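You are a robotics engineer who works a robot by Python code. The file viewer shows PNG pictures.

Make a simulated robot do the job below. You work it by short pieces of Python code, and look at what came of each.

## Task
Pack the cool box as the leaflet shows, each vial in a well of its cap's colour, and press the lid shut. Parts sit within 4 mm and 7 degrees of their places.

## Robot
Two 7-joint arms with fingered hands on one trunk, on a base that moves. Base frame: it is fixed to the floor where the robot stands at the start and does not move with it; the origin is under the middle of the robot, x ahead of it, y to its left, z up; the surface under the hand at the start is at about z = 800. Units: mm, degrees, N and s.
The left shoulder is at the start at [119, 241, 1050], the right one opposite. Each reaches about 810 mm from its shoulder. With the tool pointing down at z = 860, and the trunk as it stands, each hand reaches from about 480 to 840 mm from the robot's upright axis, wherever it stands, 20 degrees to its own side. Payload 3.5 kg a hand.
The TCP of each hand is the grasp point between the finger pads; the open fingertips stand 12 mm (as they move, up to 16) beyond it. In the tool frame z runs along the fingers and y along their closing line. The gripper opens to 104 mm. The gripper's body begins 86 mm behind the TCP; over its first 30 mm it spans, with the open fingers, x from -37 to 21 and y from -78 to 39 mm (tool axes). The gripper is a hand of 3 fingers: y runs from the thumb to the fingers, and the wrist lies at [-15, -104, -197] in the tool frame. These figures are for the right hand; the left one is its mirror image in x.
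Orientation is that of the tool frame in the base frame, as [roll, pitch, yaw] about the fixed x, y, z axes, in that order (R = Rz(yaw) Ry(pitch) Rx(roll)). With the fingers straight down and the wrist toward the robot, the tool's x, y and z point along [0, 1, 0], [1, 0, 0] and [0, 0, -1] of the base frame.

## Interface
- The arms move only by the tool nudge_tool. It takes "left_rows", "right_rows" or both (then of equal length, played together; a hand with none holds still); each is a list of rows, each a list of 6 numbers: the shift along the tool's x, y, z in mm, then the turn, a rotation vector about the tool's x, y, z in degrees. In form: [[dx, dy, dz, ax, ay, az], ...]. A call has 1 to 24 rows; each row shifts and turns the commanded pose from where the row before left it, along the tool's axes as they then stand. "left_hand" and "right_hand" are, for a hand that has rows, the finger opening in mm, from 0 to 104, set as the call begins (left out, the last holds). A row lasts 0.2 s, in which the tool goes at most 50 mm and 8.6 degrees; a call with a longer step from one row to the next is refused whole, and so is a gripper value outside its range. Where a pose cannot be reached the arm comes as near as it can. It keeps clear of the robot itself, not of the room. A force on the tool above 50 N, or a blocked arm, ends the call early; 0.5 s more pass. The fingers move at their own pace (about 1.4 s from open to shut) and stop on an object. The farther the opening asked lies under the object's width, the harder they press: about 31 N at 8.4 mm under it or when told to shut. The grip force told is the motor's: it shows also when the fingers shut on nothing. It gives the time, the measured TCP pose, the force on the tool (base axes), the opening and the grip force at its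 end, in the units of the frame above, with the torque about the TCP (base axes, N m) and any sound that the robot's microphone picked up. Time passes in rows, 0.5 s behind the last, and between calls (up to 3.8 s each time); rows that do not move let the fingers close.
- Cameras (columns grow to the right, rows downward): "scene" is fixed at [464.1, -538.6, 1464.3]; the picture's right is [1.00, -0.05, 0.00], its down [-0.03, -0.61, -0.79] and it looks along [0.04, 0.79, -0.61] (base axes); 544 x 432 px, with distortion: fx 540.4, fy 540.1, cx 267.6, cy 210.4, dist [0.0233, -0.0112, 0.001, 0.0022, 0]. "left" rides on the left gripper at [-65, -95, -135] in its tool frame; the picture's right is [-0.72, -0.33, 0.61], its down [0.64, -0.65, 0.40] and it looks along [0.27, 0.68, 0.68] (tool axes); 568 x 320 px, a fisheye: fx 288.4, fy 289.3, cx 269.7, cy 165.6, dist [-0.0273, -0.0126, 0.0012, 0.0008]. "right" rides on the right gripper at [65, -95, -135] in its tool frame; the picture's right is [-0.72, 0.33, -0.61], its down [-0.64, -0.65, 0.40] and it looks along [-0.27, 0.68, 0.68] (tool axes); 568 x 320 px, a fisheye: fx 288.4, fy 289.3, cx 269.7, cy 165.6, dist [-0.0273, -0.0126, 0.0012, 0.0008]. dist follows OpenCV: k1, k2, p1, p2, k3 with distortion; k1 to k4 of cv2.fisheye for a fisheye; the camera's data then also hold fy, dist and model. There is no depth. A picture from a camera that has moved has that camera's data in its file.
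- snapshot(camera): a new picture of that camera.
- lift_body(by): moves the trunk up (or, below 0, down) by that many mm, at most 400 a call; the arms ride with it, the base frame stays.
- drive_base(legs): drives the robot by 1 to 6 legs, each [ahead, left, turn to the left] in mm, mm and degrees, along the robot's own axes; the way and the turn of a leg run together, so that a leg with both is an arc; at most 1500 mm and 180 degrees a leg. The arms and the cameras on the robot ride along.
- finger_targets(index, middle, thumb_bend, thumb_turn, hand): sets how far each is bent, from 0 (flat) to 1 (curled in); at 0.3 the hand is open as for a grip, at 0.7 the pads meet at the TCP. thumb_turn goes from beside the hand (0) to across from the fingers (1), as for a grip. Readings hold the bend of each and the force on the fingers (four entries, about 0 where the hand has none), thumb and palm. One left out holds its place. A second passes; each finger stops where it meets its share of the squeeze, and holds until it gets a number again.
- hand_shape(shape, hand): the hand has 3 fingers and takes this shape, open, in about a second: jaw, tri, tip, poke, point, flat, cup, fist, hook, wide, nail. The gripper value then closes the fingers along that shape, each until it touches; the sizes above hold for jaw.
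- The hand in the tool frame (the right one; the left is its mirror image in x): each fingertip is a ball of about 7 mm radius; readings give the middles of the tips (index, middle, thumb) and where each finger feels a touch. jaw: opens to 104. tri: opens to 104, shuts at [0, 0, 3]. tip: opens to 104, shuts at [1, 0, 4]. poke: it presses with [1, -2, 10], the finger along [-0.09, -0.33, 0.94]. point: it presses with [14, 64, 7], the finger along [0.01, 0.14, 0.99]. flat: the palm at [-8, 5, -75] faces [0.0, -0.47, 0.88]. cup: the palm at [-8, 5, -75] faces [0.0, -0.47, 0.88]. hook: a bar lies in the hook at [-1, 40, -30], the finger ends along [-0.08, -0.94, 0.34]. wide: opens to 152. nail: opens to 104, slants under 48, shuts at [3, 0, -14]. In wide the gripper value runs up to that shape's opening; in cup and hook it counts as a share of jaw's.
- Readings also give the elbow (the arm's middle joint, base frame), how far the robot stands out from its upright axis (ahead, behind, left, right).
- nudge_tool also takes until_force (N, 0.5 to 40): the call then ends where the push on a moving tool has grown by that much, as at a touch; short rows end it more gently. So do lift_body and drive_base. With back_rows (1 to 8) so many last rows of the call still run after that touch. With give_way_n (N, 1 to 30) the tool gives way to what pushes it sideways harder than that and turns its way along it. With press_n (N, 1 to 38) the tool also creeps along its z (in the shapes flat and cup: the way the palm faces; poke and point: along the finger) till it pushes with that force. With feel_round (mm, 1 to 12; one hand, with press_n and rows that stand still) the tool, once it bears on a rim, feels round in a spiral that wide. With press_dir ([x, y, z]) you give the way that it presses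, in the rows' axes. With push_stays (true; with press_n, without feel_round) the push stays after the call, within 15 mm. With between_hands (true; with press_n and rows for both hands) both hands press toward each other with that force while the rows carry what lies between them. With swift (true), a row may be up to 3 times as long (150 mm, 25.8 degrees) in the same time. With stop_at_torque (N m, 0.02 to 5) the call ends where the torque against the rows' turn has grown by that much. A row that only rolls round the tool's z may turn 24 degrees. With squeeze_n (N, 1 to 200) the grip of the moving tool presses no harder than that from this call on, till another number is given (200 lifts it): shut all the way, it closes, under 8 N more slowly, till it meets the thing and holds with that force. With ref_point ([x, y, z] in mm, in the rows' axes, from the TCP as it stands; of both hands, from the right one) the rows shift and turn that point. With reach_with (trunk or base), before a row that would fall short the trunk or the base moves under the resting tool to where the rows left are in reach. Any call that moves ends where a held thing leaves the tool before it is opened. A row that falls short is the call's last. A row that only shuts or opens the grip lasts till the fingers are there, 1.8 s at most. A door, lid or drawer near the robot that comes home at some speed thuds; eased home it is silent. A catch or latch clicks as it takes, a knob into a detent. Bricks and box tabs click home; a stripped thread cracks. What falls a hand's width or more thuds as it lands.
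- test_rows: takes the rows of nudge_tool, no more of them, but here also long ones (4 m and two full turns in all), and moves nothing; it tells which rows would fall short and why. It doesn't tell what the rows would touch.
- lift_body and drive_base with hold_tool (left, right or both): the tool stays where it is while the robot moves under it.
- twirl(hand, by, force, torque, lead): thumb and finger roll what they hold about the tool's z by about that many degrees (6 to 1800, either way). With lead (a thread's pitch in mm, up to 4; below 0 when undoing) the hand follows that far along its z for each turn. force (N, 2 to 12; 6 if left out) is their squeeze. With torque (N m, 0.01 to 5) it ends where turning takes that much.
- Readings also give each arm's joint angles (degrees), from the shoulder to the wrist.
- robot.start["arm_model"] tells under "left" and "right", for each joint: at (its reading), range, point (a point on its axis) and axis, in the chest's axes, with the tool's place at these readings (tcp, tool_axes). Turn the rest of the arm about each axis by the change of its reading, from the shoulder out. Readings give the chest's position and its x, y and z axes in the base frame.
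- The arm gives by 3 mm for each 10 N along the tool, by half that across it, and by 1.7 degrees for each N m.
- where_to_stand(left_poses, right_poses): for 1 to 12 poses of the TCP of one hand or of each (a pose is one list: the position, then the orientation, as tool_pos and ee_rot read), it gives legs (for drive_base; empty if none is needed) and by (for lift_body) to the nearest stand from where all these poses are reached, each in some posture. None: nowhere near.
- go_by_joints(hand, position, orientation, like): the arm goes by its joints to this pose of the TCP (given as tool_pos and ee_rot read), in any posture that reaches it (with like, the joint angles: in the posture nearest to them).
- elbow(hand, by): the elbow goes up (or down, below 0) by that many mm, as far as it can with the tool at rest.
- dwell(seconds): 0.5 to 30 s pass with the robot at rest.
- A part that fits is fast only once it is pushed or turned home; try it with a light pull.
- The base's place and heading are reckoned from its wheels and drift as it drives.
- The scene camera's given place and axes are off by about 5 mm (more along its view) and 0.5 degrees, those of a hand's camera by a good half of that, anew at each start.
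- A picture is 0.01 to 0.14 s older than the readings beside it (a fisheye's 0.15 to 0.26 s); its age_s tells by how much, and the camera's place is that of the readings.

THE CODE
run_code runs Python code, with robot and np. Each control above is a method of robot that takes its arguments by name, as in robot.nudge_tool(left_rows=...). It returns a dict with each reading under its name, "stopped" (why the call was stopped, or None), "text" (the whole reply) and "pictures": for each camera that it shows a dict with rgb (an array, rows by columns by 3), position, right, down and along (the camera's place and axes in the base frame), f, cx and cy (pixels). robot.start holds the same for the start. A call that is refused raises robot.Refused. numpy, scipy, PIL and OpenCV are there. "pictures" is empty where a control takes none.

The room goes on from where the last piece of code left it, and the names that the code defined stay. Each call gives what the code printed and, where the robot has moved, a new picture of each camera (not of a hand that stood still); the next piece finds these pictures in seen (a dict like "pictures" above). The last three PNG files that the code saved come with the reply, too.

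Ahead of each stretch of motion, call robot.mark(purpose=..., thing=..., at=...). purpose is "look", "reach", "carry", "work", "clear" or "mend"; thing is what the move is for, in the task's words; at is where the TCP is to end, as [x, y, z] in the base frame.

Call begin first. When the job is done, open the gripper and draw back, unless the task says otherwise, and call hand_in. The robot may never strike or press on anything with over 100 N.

Request:
begin()

```text
The code runs in /workdir/runs/start0.
clock: 0.0
left_tool_pos: [424.2, 404.5, 1047.8]
left_ee_rot: [-180.0, -0.1, 90.1]
left_wrist_force: [-0.4, 0.4, 0.6]
left_ft_torque: [-0.03, 0.01, 0.02]
left_grip_width: 103.6
left_finger_force: 0.1
left_shape: jaw
left_bend: [0.3, 0.3, 0.3, 0.97]
left_finger forces: [0.0, 0.1, 0.1, 0.0, 0.0, 0.1]
left_fingertips: [[-5.9, 57.9, 2.9], [10.9, 58.5, 3.2], [0.5, -59.7, 1.7]]
left_joint angles: [38.6, 89.4, 22.1, 122.0, 93.5, -96.8, 32.0]
left_elbow: [140.6, 542.8, 1068.5]
right_tool_pos: [472.6, -13.7, 1126.4]
right_ee_rot: [-180.0, 0.0, 90.0]
right_wrist_force: [0.8, 0.1, -0.6]
right_ft_torque: [0.03, -0.02, 0.0]
right_grip_width: 103.7
right_finger_force: 0.0
right_shape: jaw
right_bend: [0.3, 0.3, 0.3, 0.97]
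right_finger forces: [0.0, 0.0, 0.0, 0.0, 0.0, 0.0]
right_fingertips: [[5.7, 58.2, 2.2], [-11.3, 58.8, 3.9], [0.1, -59.1, 2.3]]
right_joint angles: [132.2, 11.5, -63.7, 97.3, -98.5, 114.9, -98.6]
right_elbow: [382.7, -273.4, 1192.9]
trunk travel left (down, up): [-150.0, 604.0]
robot x, y, heading: [0.0, -0.7, 0.0]
stands out: [549.0, 240.0, 606.0, 339.0]
chest position: [100.3, -0.0, 1055.7]
chest axes: [[0.9606, 0.0, -0.2779], [0.0, 1.0, 0.0], [0.2779, 0.0, 0.9606]]
at 0 s; pictures: scene, right, left
```

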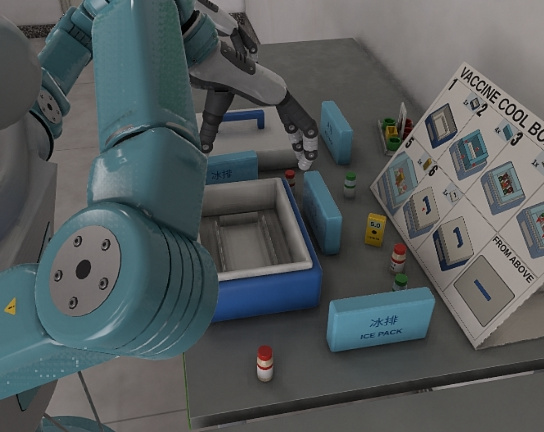

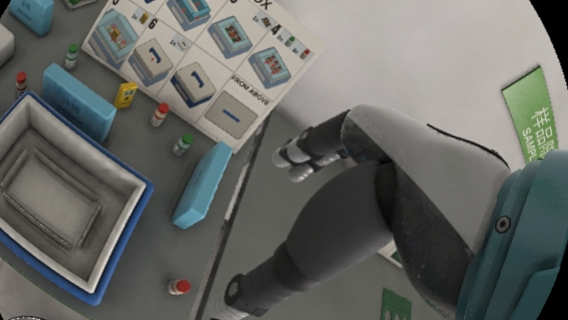

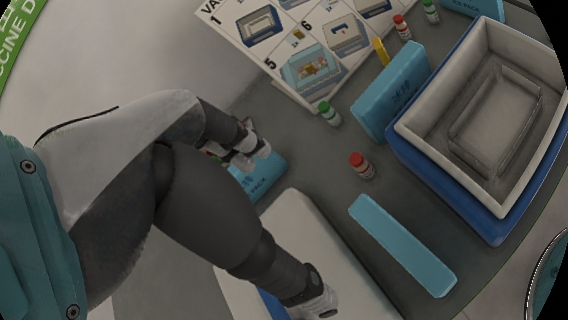

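```python
import cv2, json
from PIL import Image
S=robot.start
print(S.keys())
P=S['pictures']
for k,v in P.items():
    print(k,{a:(b if a!='rgb' else b.shape) for a,b in v.items()})
print(S['arm_model'])
def save(img,name,box=None,s=3):
    im=Image.fromarray(img)
    if box: im=im.crop(box)
    im=im.resize((int(im.width*s),int(im.height*s)),Image.LANCZOS)
    im.save(name)
save(P['scene']['rgb'],'a.png',(350,50,544,360),4.5)
save(P['right']['rgb'],'b.png',(60,0,340,170),5)
save(P['left']['rgb'],'c.png',(180,0,460,130),5)
```

```text
dict_keys(['stopped', 'text', 'clock', 'left_tool_pos', 'left_ee_rot', 'left_wrist_force', 'left_ft_torque', 'left_grip_width', 'left_finger_force', 'left_shape', 'left_bend', 'left_finger forces', 'left_fingertips', 'left_joint angles', 'left_elbow', 'right_tool_pos', 'right_ee_rot', 'right_wrist_force', 'right_ft_torque', 'right_grip_width', 'right_finger_force', 'right_shape', 'right_bend', 'right_finger forces', 'right_fingertips', 'right_joint angles', 'right_elbow', 'trunk travel left (down, up)', 'robot x, y, heading', 'stands out', 'chest position', 'chest axes', 'pictures', 'arm_model'])
scene {'position': array([ 464.1, -538.6, 1464.3]), 'right': array([ 0.9986, -0.0534,  0.    ]), 'down': array([-0.0328, -0.614 , -0.7886]), 'along': array([ 0.0421,  0.7875, -0.6149]), 'f': 540.4, 'cx': 267.6, 'cy': 210.4, 'fy': 540.1, 'dist': array([ 0.0233, -0.0112,  0.001 ,  0.0022,  0.    ]), 'model': 'radial', 'age_s': 0.021, 'rgb': (432, 544, 3)}
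right {'position': array([ 378.2,   53.8, 1261.3]), 'right': array([ 0.325 , -0.7187,  0.6146]), 'down': array([-0.6527, -0.6408, -0.4042]), 'along': array([ 0.6843, -0.2698, -0.6773]), 'f': 288.4, 'cx': 269.7, 'cy': 165.6, 'fy': 289.3, 'dist': array([-0.0273, -0.0126,  0.0012,  0.0008]), 'model': 'fisheye', 'age_s': 0.211, 'rgb': (320, 568, 3)}
left {'position': array([ 328.9,  339.8, 1182.9]), 'right': array([-0.3274, -0.7188, -0.6132]), 'down': array([-0.6523,  0.6415, -0.4039]), 'along': array([ 0.6836,  0.2677, -0.6789]), 'f': 288.4, 'cx': 269.7, 'cy': 165.6, 'fy': 289.3, 'dist': array([-0.0273, -0.0126,  0.0012,  0.0008]), 'model': 'fisheye', 'age_s': 0.176, 'rgb': (320, 568, 3)}
{'left': {'at': [38.61, 89.35, 22.11, 122.0, 93.5, -96.76, 32.01], 'range': [[-66.0, 170.0], [-23.0, 147.0], [-147.0, 147.0], [2.0, 144.0], [-164.0, 164.0], [-115.0, 115.0], [-172.0, 172.0]], 'point': [[20.0, 173.5, 0.0], [20.0, 240.5, 0.0], [20.6, 331.0, -0.8], [36.2, 542.2, 22.4], [80.4, 519.8, 101.8], [158.3, 420.1, 242.7], [202.3, 420.1, 209.7]], 'axis': [[0.0, -1.0, 0.0], [0.7814, 0.0, 0.624], [-0.007, -0.9999, 0.0088], [0.8722, -0.0105, -0.4891], [-0.4111, 0.5263, -0.7443], [-0.318, -0.848, -0.424], [-0.8, 0.0, 0.6]], 'slides': [False, False, False, False, False, False, False], 'tcp': [313.4, 405.0, 82.2], 'tool_axes': [[0.0, 1.0, 0.0], [0.9606, 0.0, 0.2778], [0.2778, 0.0, -0.9606]]}, 'right': {'at': [132.2, 11.5, -63.72, 97.31, -98.45, 114.91, -98.55], 'range': [[-66.0, 170.0], [-23.0, 147.0], [-147.0, 147.0], [2.0, 144.0], [-164.0, 164.0], [-115.0, 115.0], [-172.0, 172.0]], 'point': [[20.0, -173.5, 0.0], [20.0, -240.5, 0.0], [85.7, -258.6, 59.6], [234.2, -275.4, 211.4], [231.5, -198.0, 263.9], [183.0, -28.2, 332.2], [227.0, -28.2, 299.2]], 'axis': [[0.0, -1.0, 0.0], [0.6717, 0.0, -0.7408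], [0.7259, -0.1993, 0.6583], [-0.6677, -0.4339, 0.6049], [-0.256, 0.8969, 0.3607], [-0.5933, 0.1488, -0.7911], [0.8, 0.0001, -0.6]], 'slides': [False, False, False, False, False, False, False], 'tcp': [338.2, -13.1, 171.8], 'tool_axes': [[0.0, 1.0, 0.0001], [0.9606, 0.0, 0.2779], [0.2779, 0.0001, -0.9606]]}}
at 0 s; pictures: a.png, b.png, c.png
```

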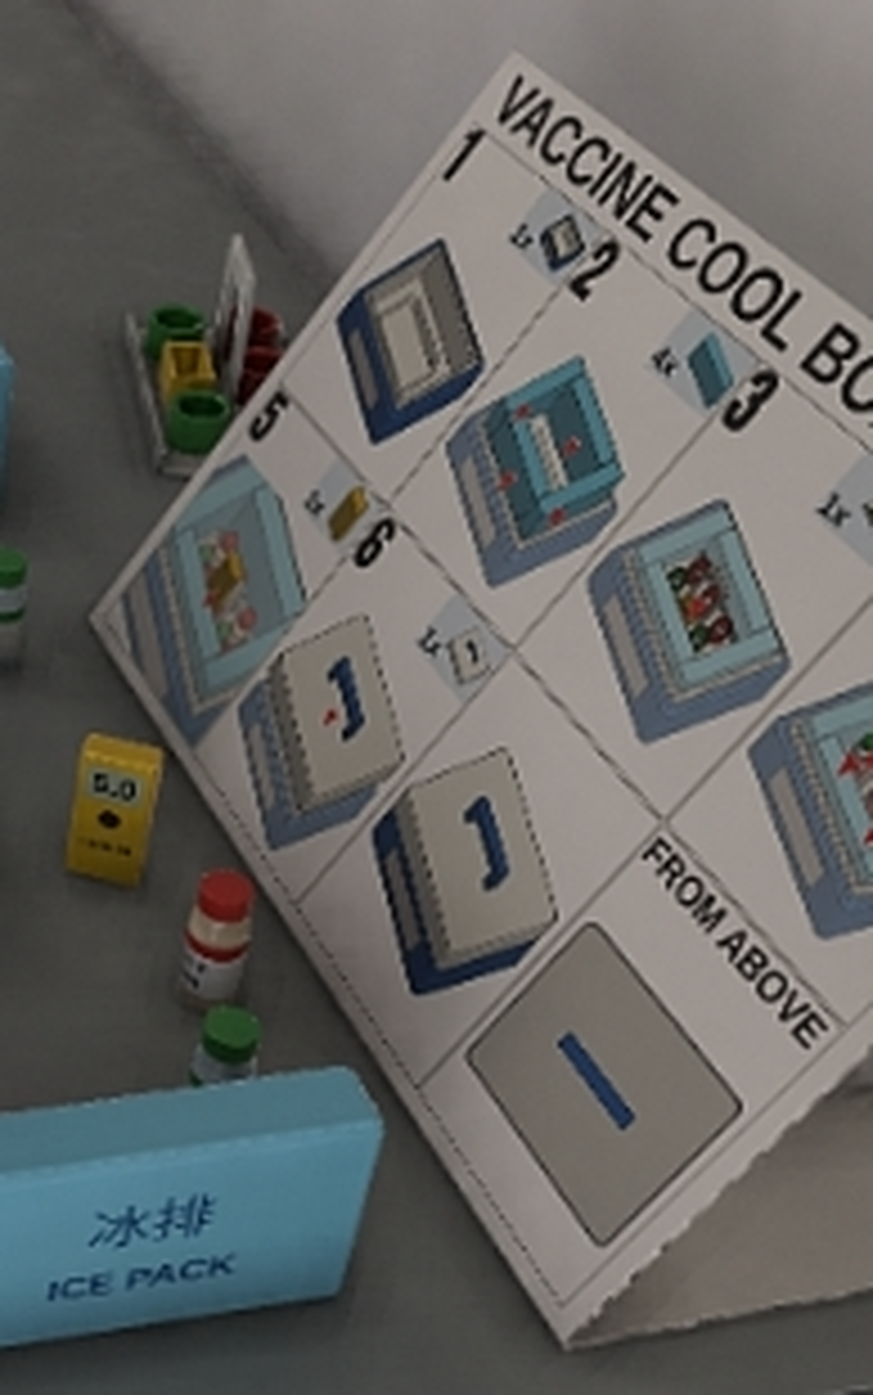

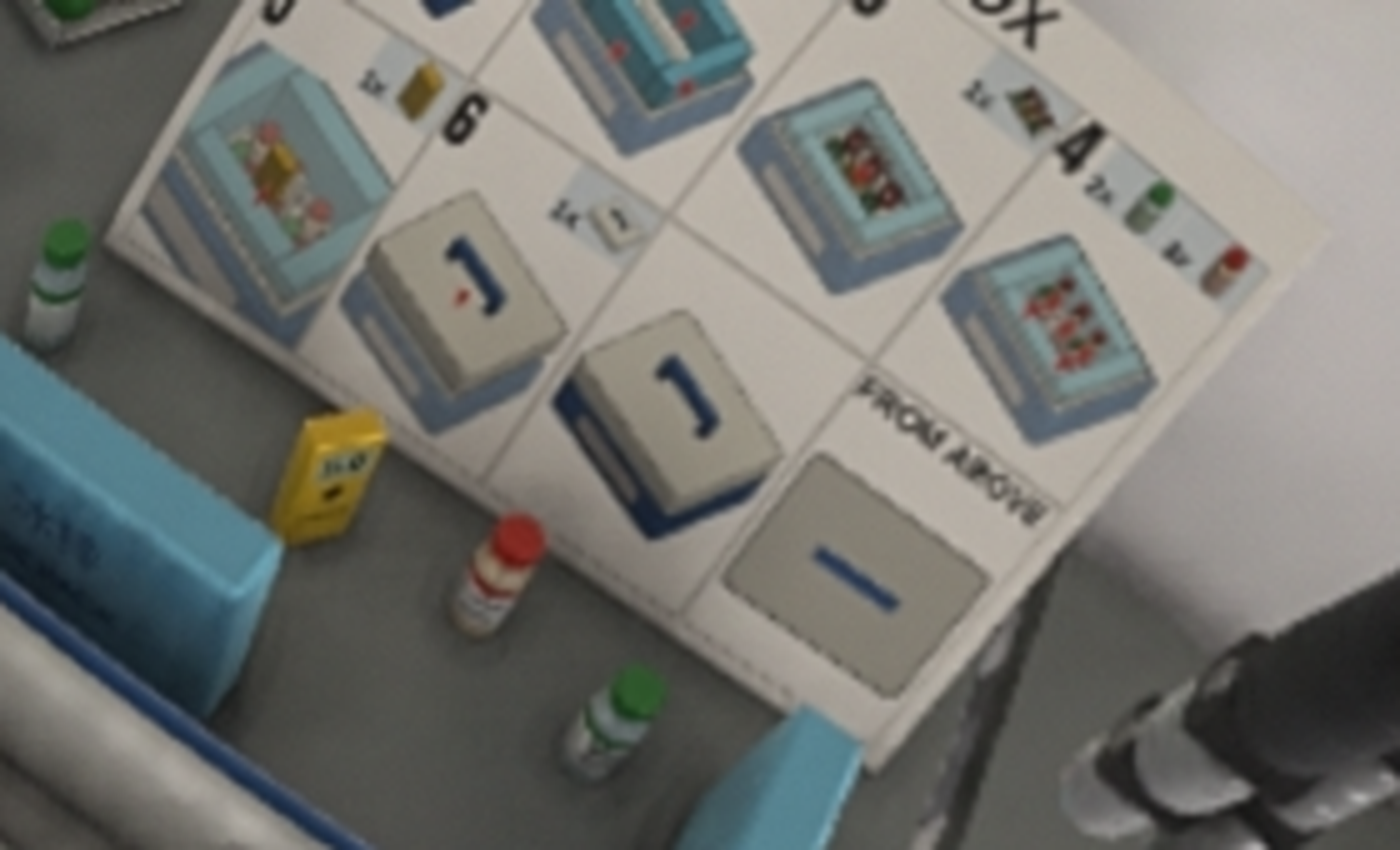

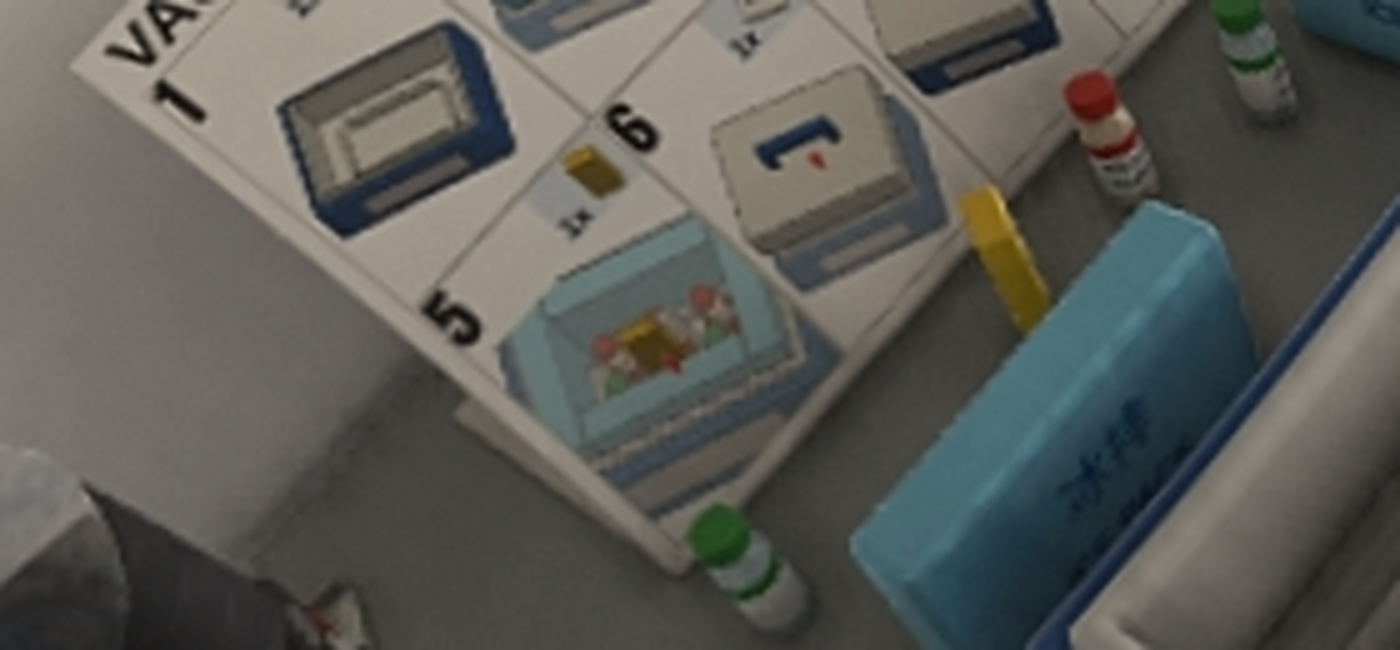

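```python
from scipy.spatial.transform import Rotation as Rot
np.set_printoptions(precision=1,suppress=True,linewidth=160)
def camR(c): return np.array([c['right'],c['down'],c['along']],float)
def proj(c,X):
    X=np.atleast_2d(np.array(X,float)); Y=(X-c['position'])@camR(c).T
    d=c['dist']
    if c['model']=='fisheye':
        r=np.hypot(Y[:,0],Y[:,1]); th=np.arctan2(r,Y[:,2])
        td=th*(1+d[0]*th**2+d[1]*th**4+d[2]*th**6+d[3]*th**8)
        s=td/np.maximum(r,1e-9); x=Y[:,0]*s; y=Y[:,1]*s
    else:
        a=Y[:,0]/Y[:,2]; b=Y[:,1]/Y[:,2]; r2=a*a+b*b
        k=1+d[0]*r2+d[1]*r2**2+d[4]*r2**3
        x=a*k+2*d[2]*a*b+d[3]*(r2+2*a*a); y=b*k+d[2]*(r2+2*b*b)+2*d[3]*a*b
    return np.stack([c['f']*x+c['cx'],c['fy']*y+c['cy']],1)
def ray(c,uv):
    u,v=uv; x=(u-c['cx'])/c['f']; y=(v-c['cy'])/c['fy']; d=c['dist']
    if c['model']=='fisheye':
        td=np.hypot(x,y); th=td
        for _ in range(30): th=td/(1+d[0]*th**2+d[1]*th**4+d[2]*th**6+d[3]*th**8)
        r=np.array([x/max(td,1e-9)*np.sin(th),y/max(td,1e-9)*np.sin(th),np.cos(th)])
    else:
        a,b=x,y
        for _ in range(20):
            r2=a*a+b*b;k=1+d[0]*r2+d[1]*r2**2+d[4]*r2**3
            a=(x-2*d[2]*a*b-d[3]*(r2+2*a*a))/k; b=(y-d[2]*(r2+2*b*b)-2*d[3]*a*b)/k
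        r=np.array([a,b,1]);r/=np.linalg.norm(r)
    r=camR(c).T@r
    return r/np.linalg.norm(r)
def onz(c,uv,z):
    r=ray(c,uv); return c['position']+r*(z-c['position'][2])/r[2]
def tri(*obs):
    A=np.zeros((3,3));b=np.zeros(3)
    for c,uv in obs:
        r=ray(c,uv);M=np.eye(3)-np.outer(r,r);A+=M;b+=M@c['position']
    X=np.linalg.solve(A,b)
    return X,[np.round(proj(c,X)[0]-uv,1) for c,uv in obs]
def snap(name,n=6):
    ims=[]
    for i in range(n):
        r=robot.snapshot(camera=name); c=r['pictures'][name]; ims.append(c['rgb'].astype(float))
    c=dict(c); c['rgb']=np.clip(np.mean(ims,0),0,255).astype(np.uint8); return c
from PIL import ImageDraw
def zoom(c,box,name,s=None,g=1.0,pts=None,lines=None,step=10):
    img=c['rgb']
    if g!=1: img=(255*(img/255.)**g).astype(np.uint8)
    x0,y0,x1,y1=box
    if s is None: s=min(1400/(x1-x0),1100/(y1-y0))
    im=Image.fromarray(img).crop(box).resize((int((x1-x0)*s),int((y1-y0)*s)),Image.BICUBIC)
    d=ImageDraw.Draw(im)
    f=lambda p:((p[0]-x0+.5)*s,(p[1]-y0+.5)*s)
    for x in range((x0//step+1)*step,x1,step):
        X=f((x,0))[0]; d.line([(X,0),(X,8)],fill=(255,255,0)); d.text((X-8,9),str(x),fill=(255,255,0))
        for y in range((y0//step+1)*step,y1,step):
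            Y=f((0,y))[1]; d.rectangle([X-1,Y-1,X,Y],fill=(255,255,0))
    for y in range((y0//step+1)*step,y1,step):
        Y=f((0,y))[1]; d.line([(0,Y),(8,Y)],fill=(255,255,0)); d.text((10,Y-5),str(y),fill=(255,255,0))
    if pts is not None:
        for p in proj(c,pts):
            X,Y=f(p); d.ellipse([X-3,Y-3,X+3,Y+3],outline=(255,0,255))
    if lines is not None:
        for a,b in lines:
            q=proj(c,np.linspace(a,b,12)); d.line([f(p) for p in q],fill=(255,0,255),width=1)
    im.save(name); return im
C0={k:snap(k) for k in ['scene','left','right']}
print(np.abs(C0['scene']['rgb'].astype(float)-P['scene']['rgb']).mean())
zoom(C0['scene'],(180,80,440,400),'a.png',g=0.75,step=20)
zoom(C0['right'],(0,0,284,320),'b.png',g=0.75,step=20)
zoom(C0['left'],(190,0,568,320),'c.png',g=0.7,step=20)
```

```text
0.70586816902687
at 0 s; pictures: a.png, b.png, c.png
```

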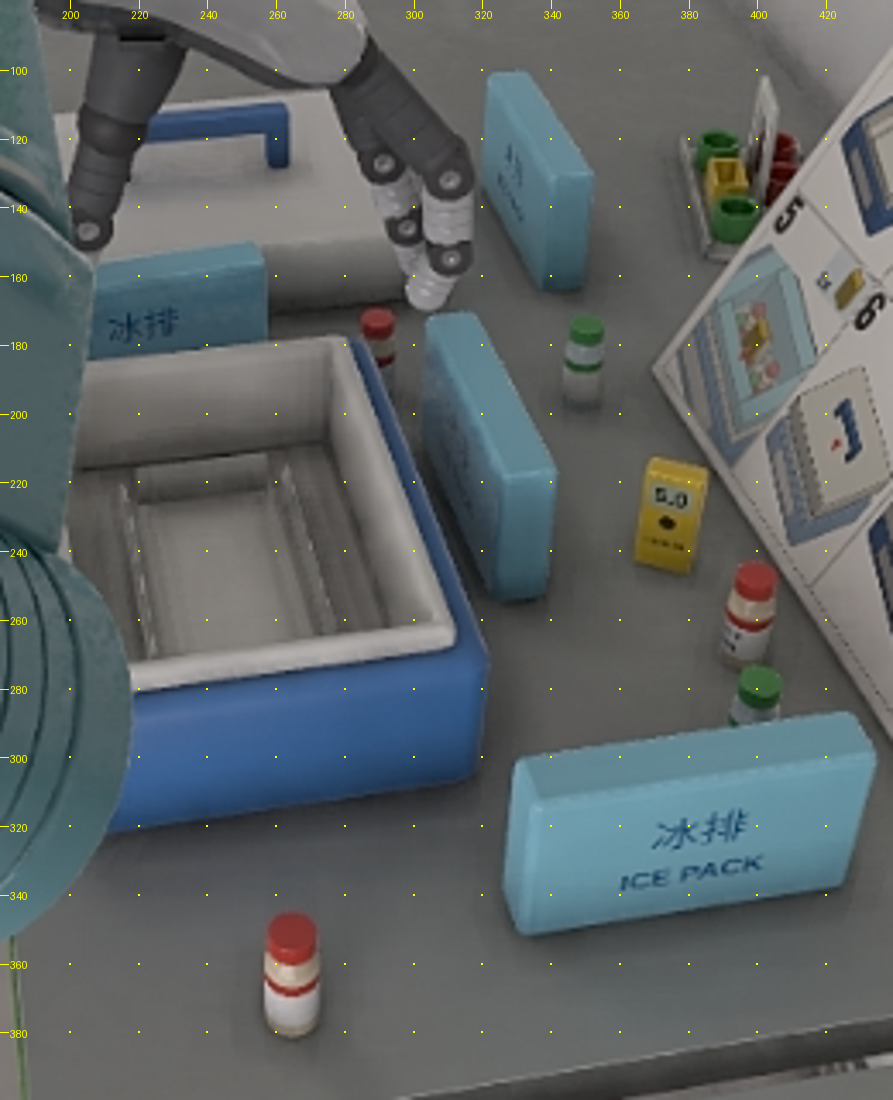

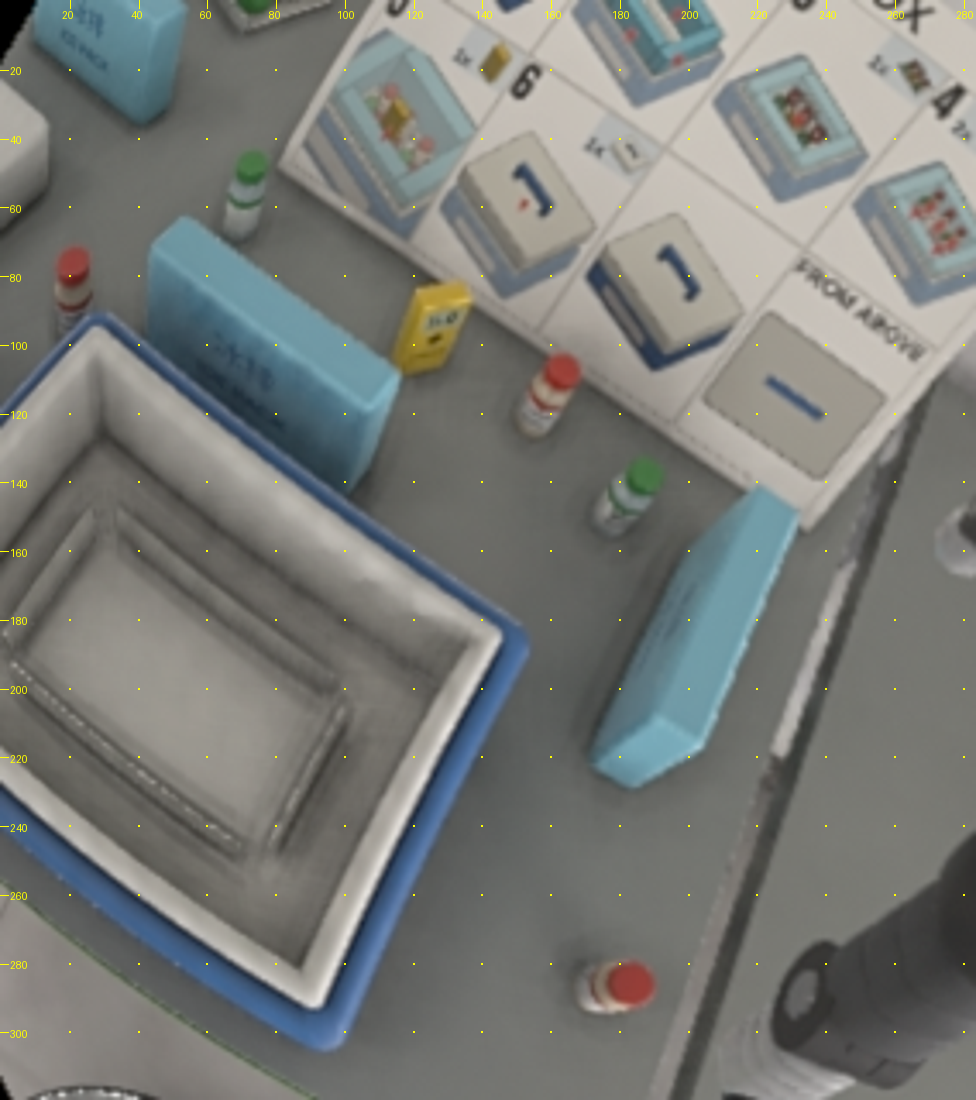

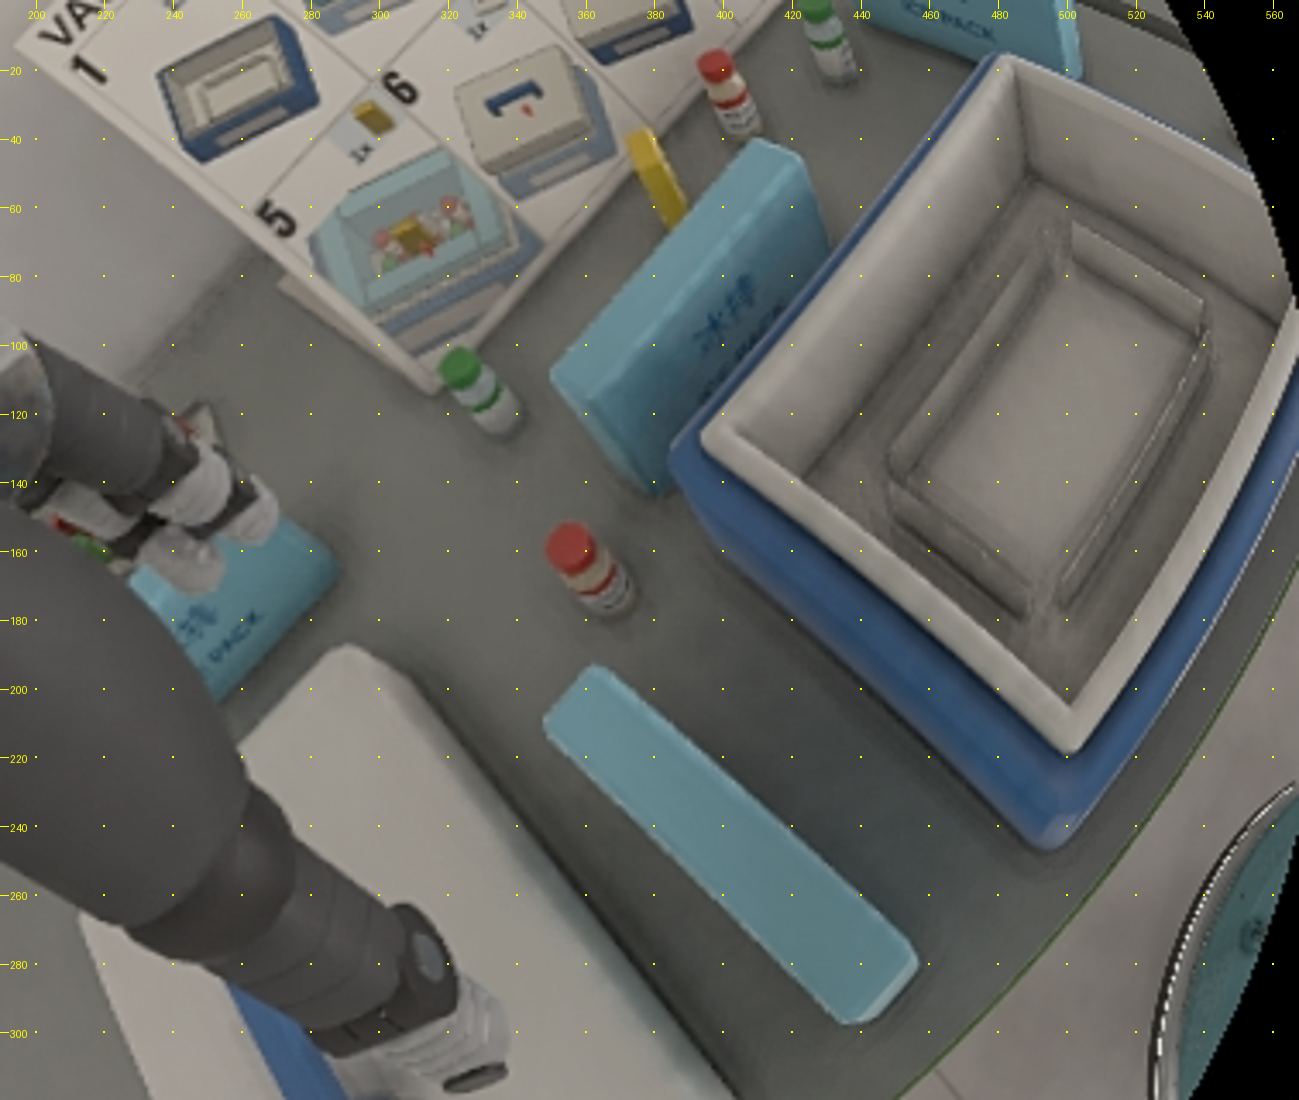

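```python
zoom(C0['scene'],(270,90,420,260),'a.png',g=0.75,step=10)
zoom(C0['scene'],(200,230,440,390),'b.png',g=0.75,step=10)
zoom(C0['right'],(0,0,200,160),'c.png',g=0.75,step=10)
```

```text
at 0 s; pictures: a.png, b.png, c.png
```

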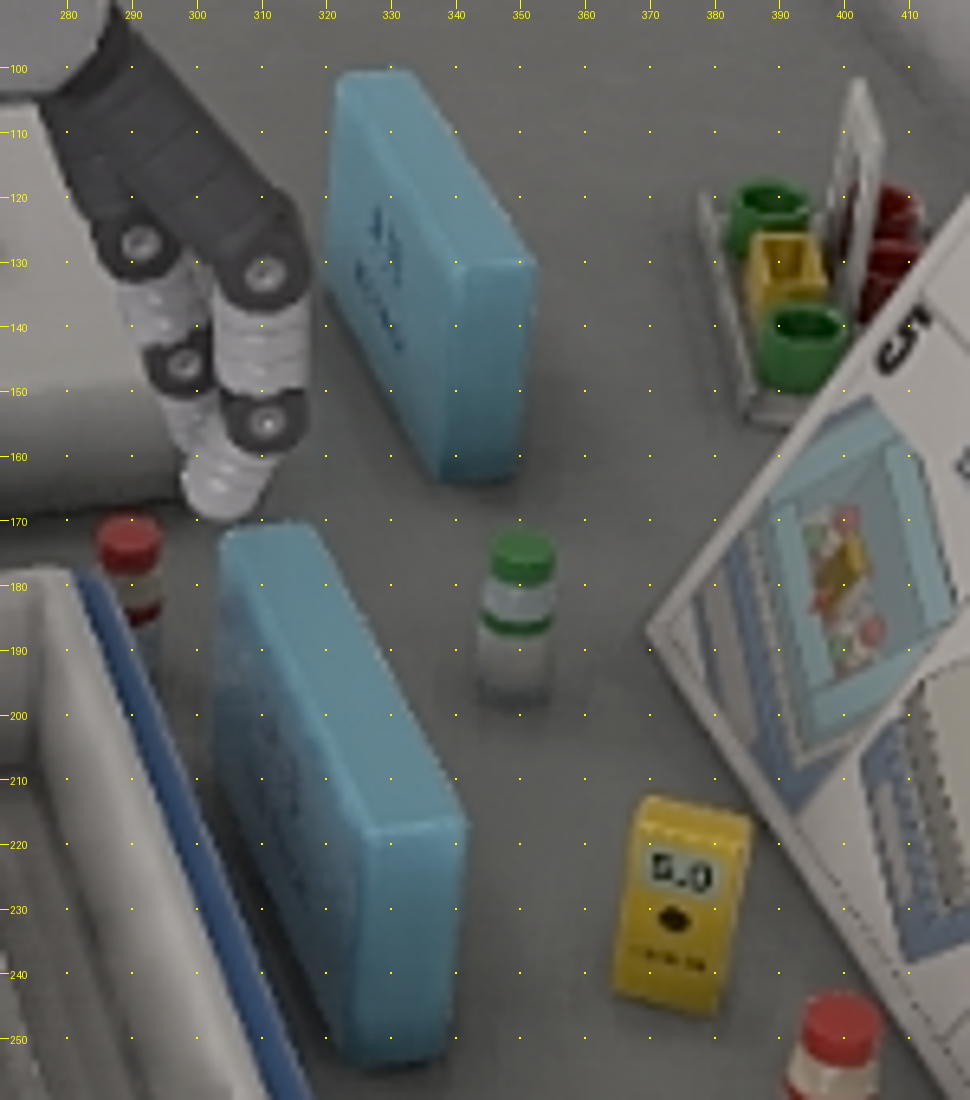

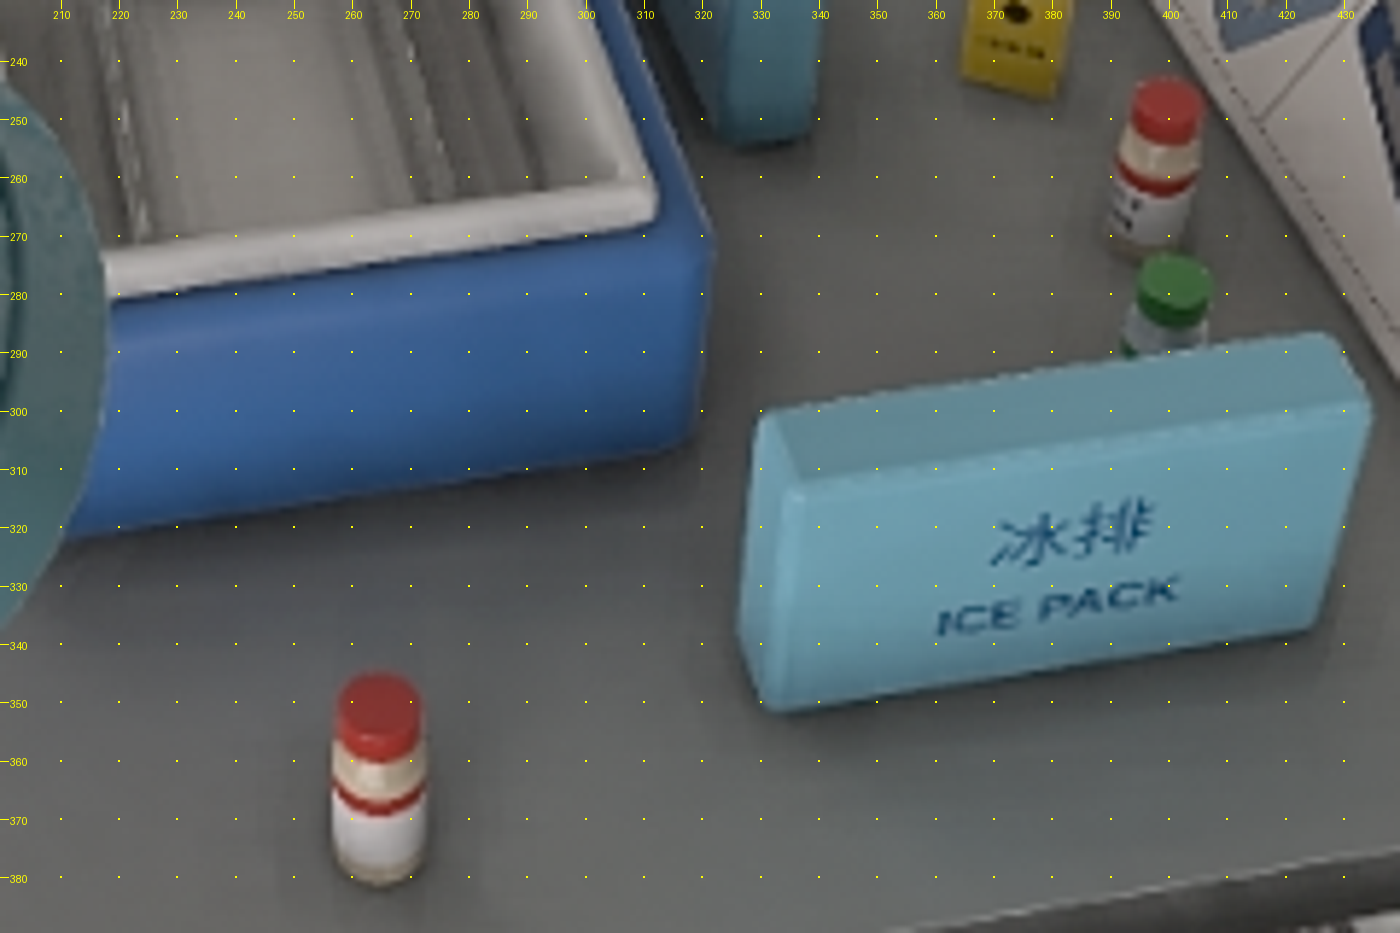

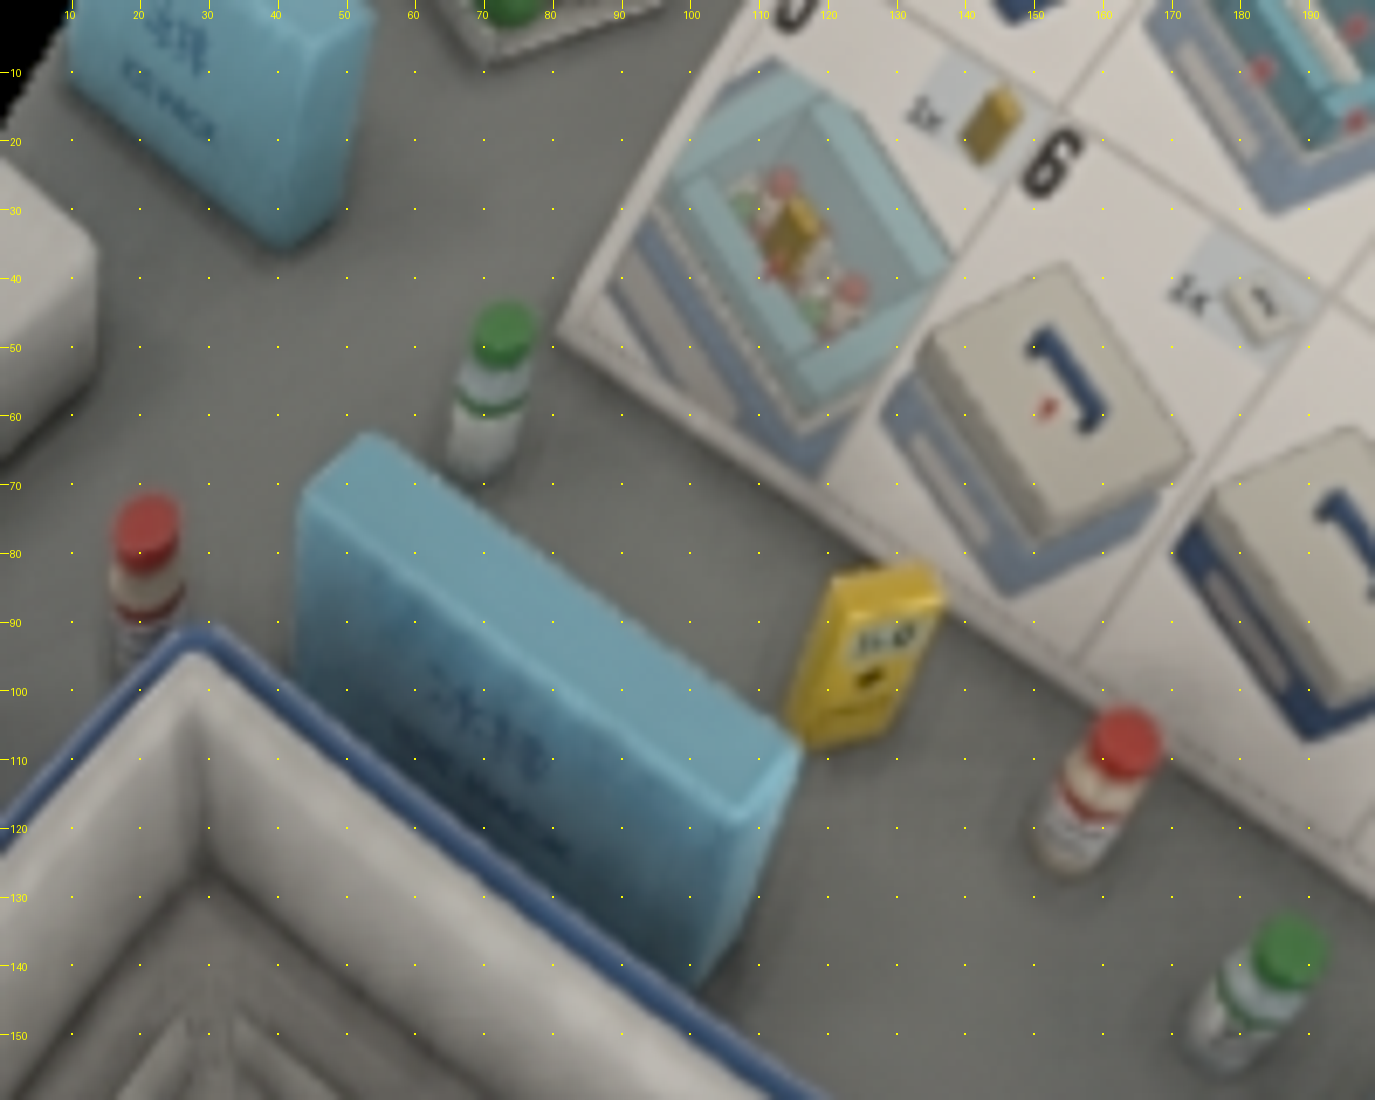

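```python
zoom(C0['right'],(0,130,240,320),'a.png',g=0.75,step=10)
zoom(C0['left'],(310,0,530,170),'b.png',g=0.7,step=10)
zoom(C0['left'],(330,140,550,320),'c.png',g=0.7,step=10)
```

```text
at 0 s; pictures: a.png, b.png, c.png
```

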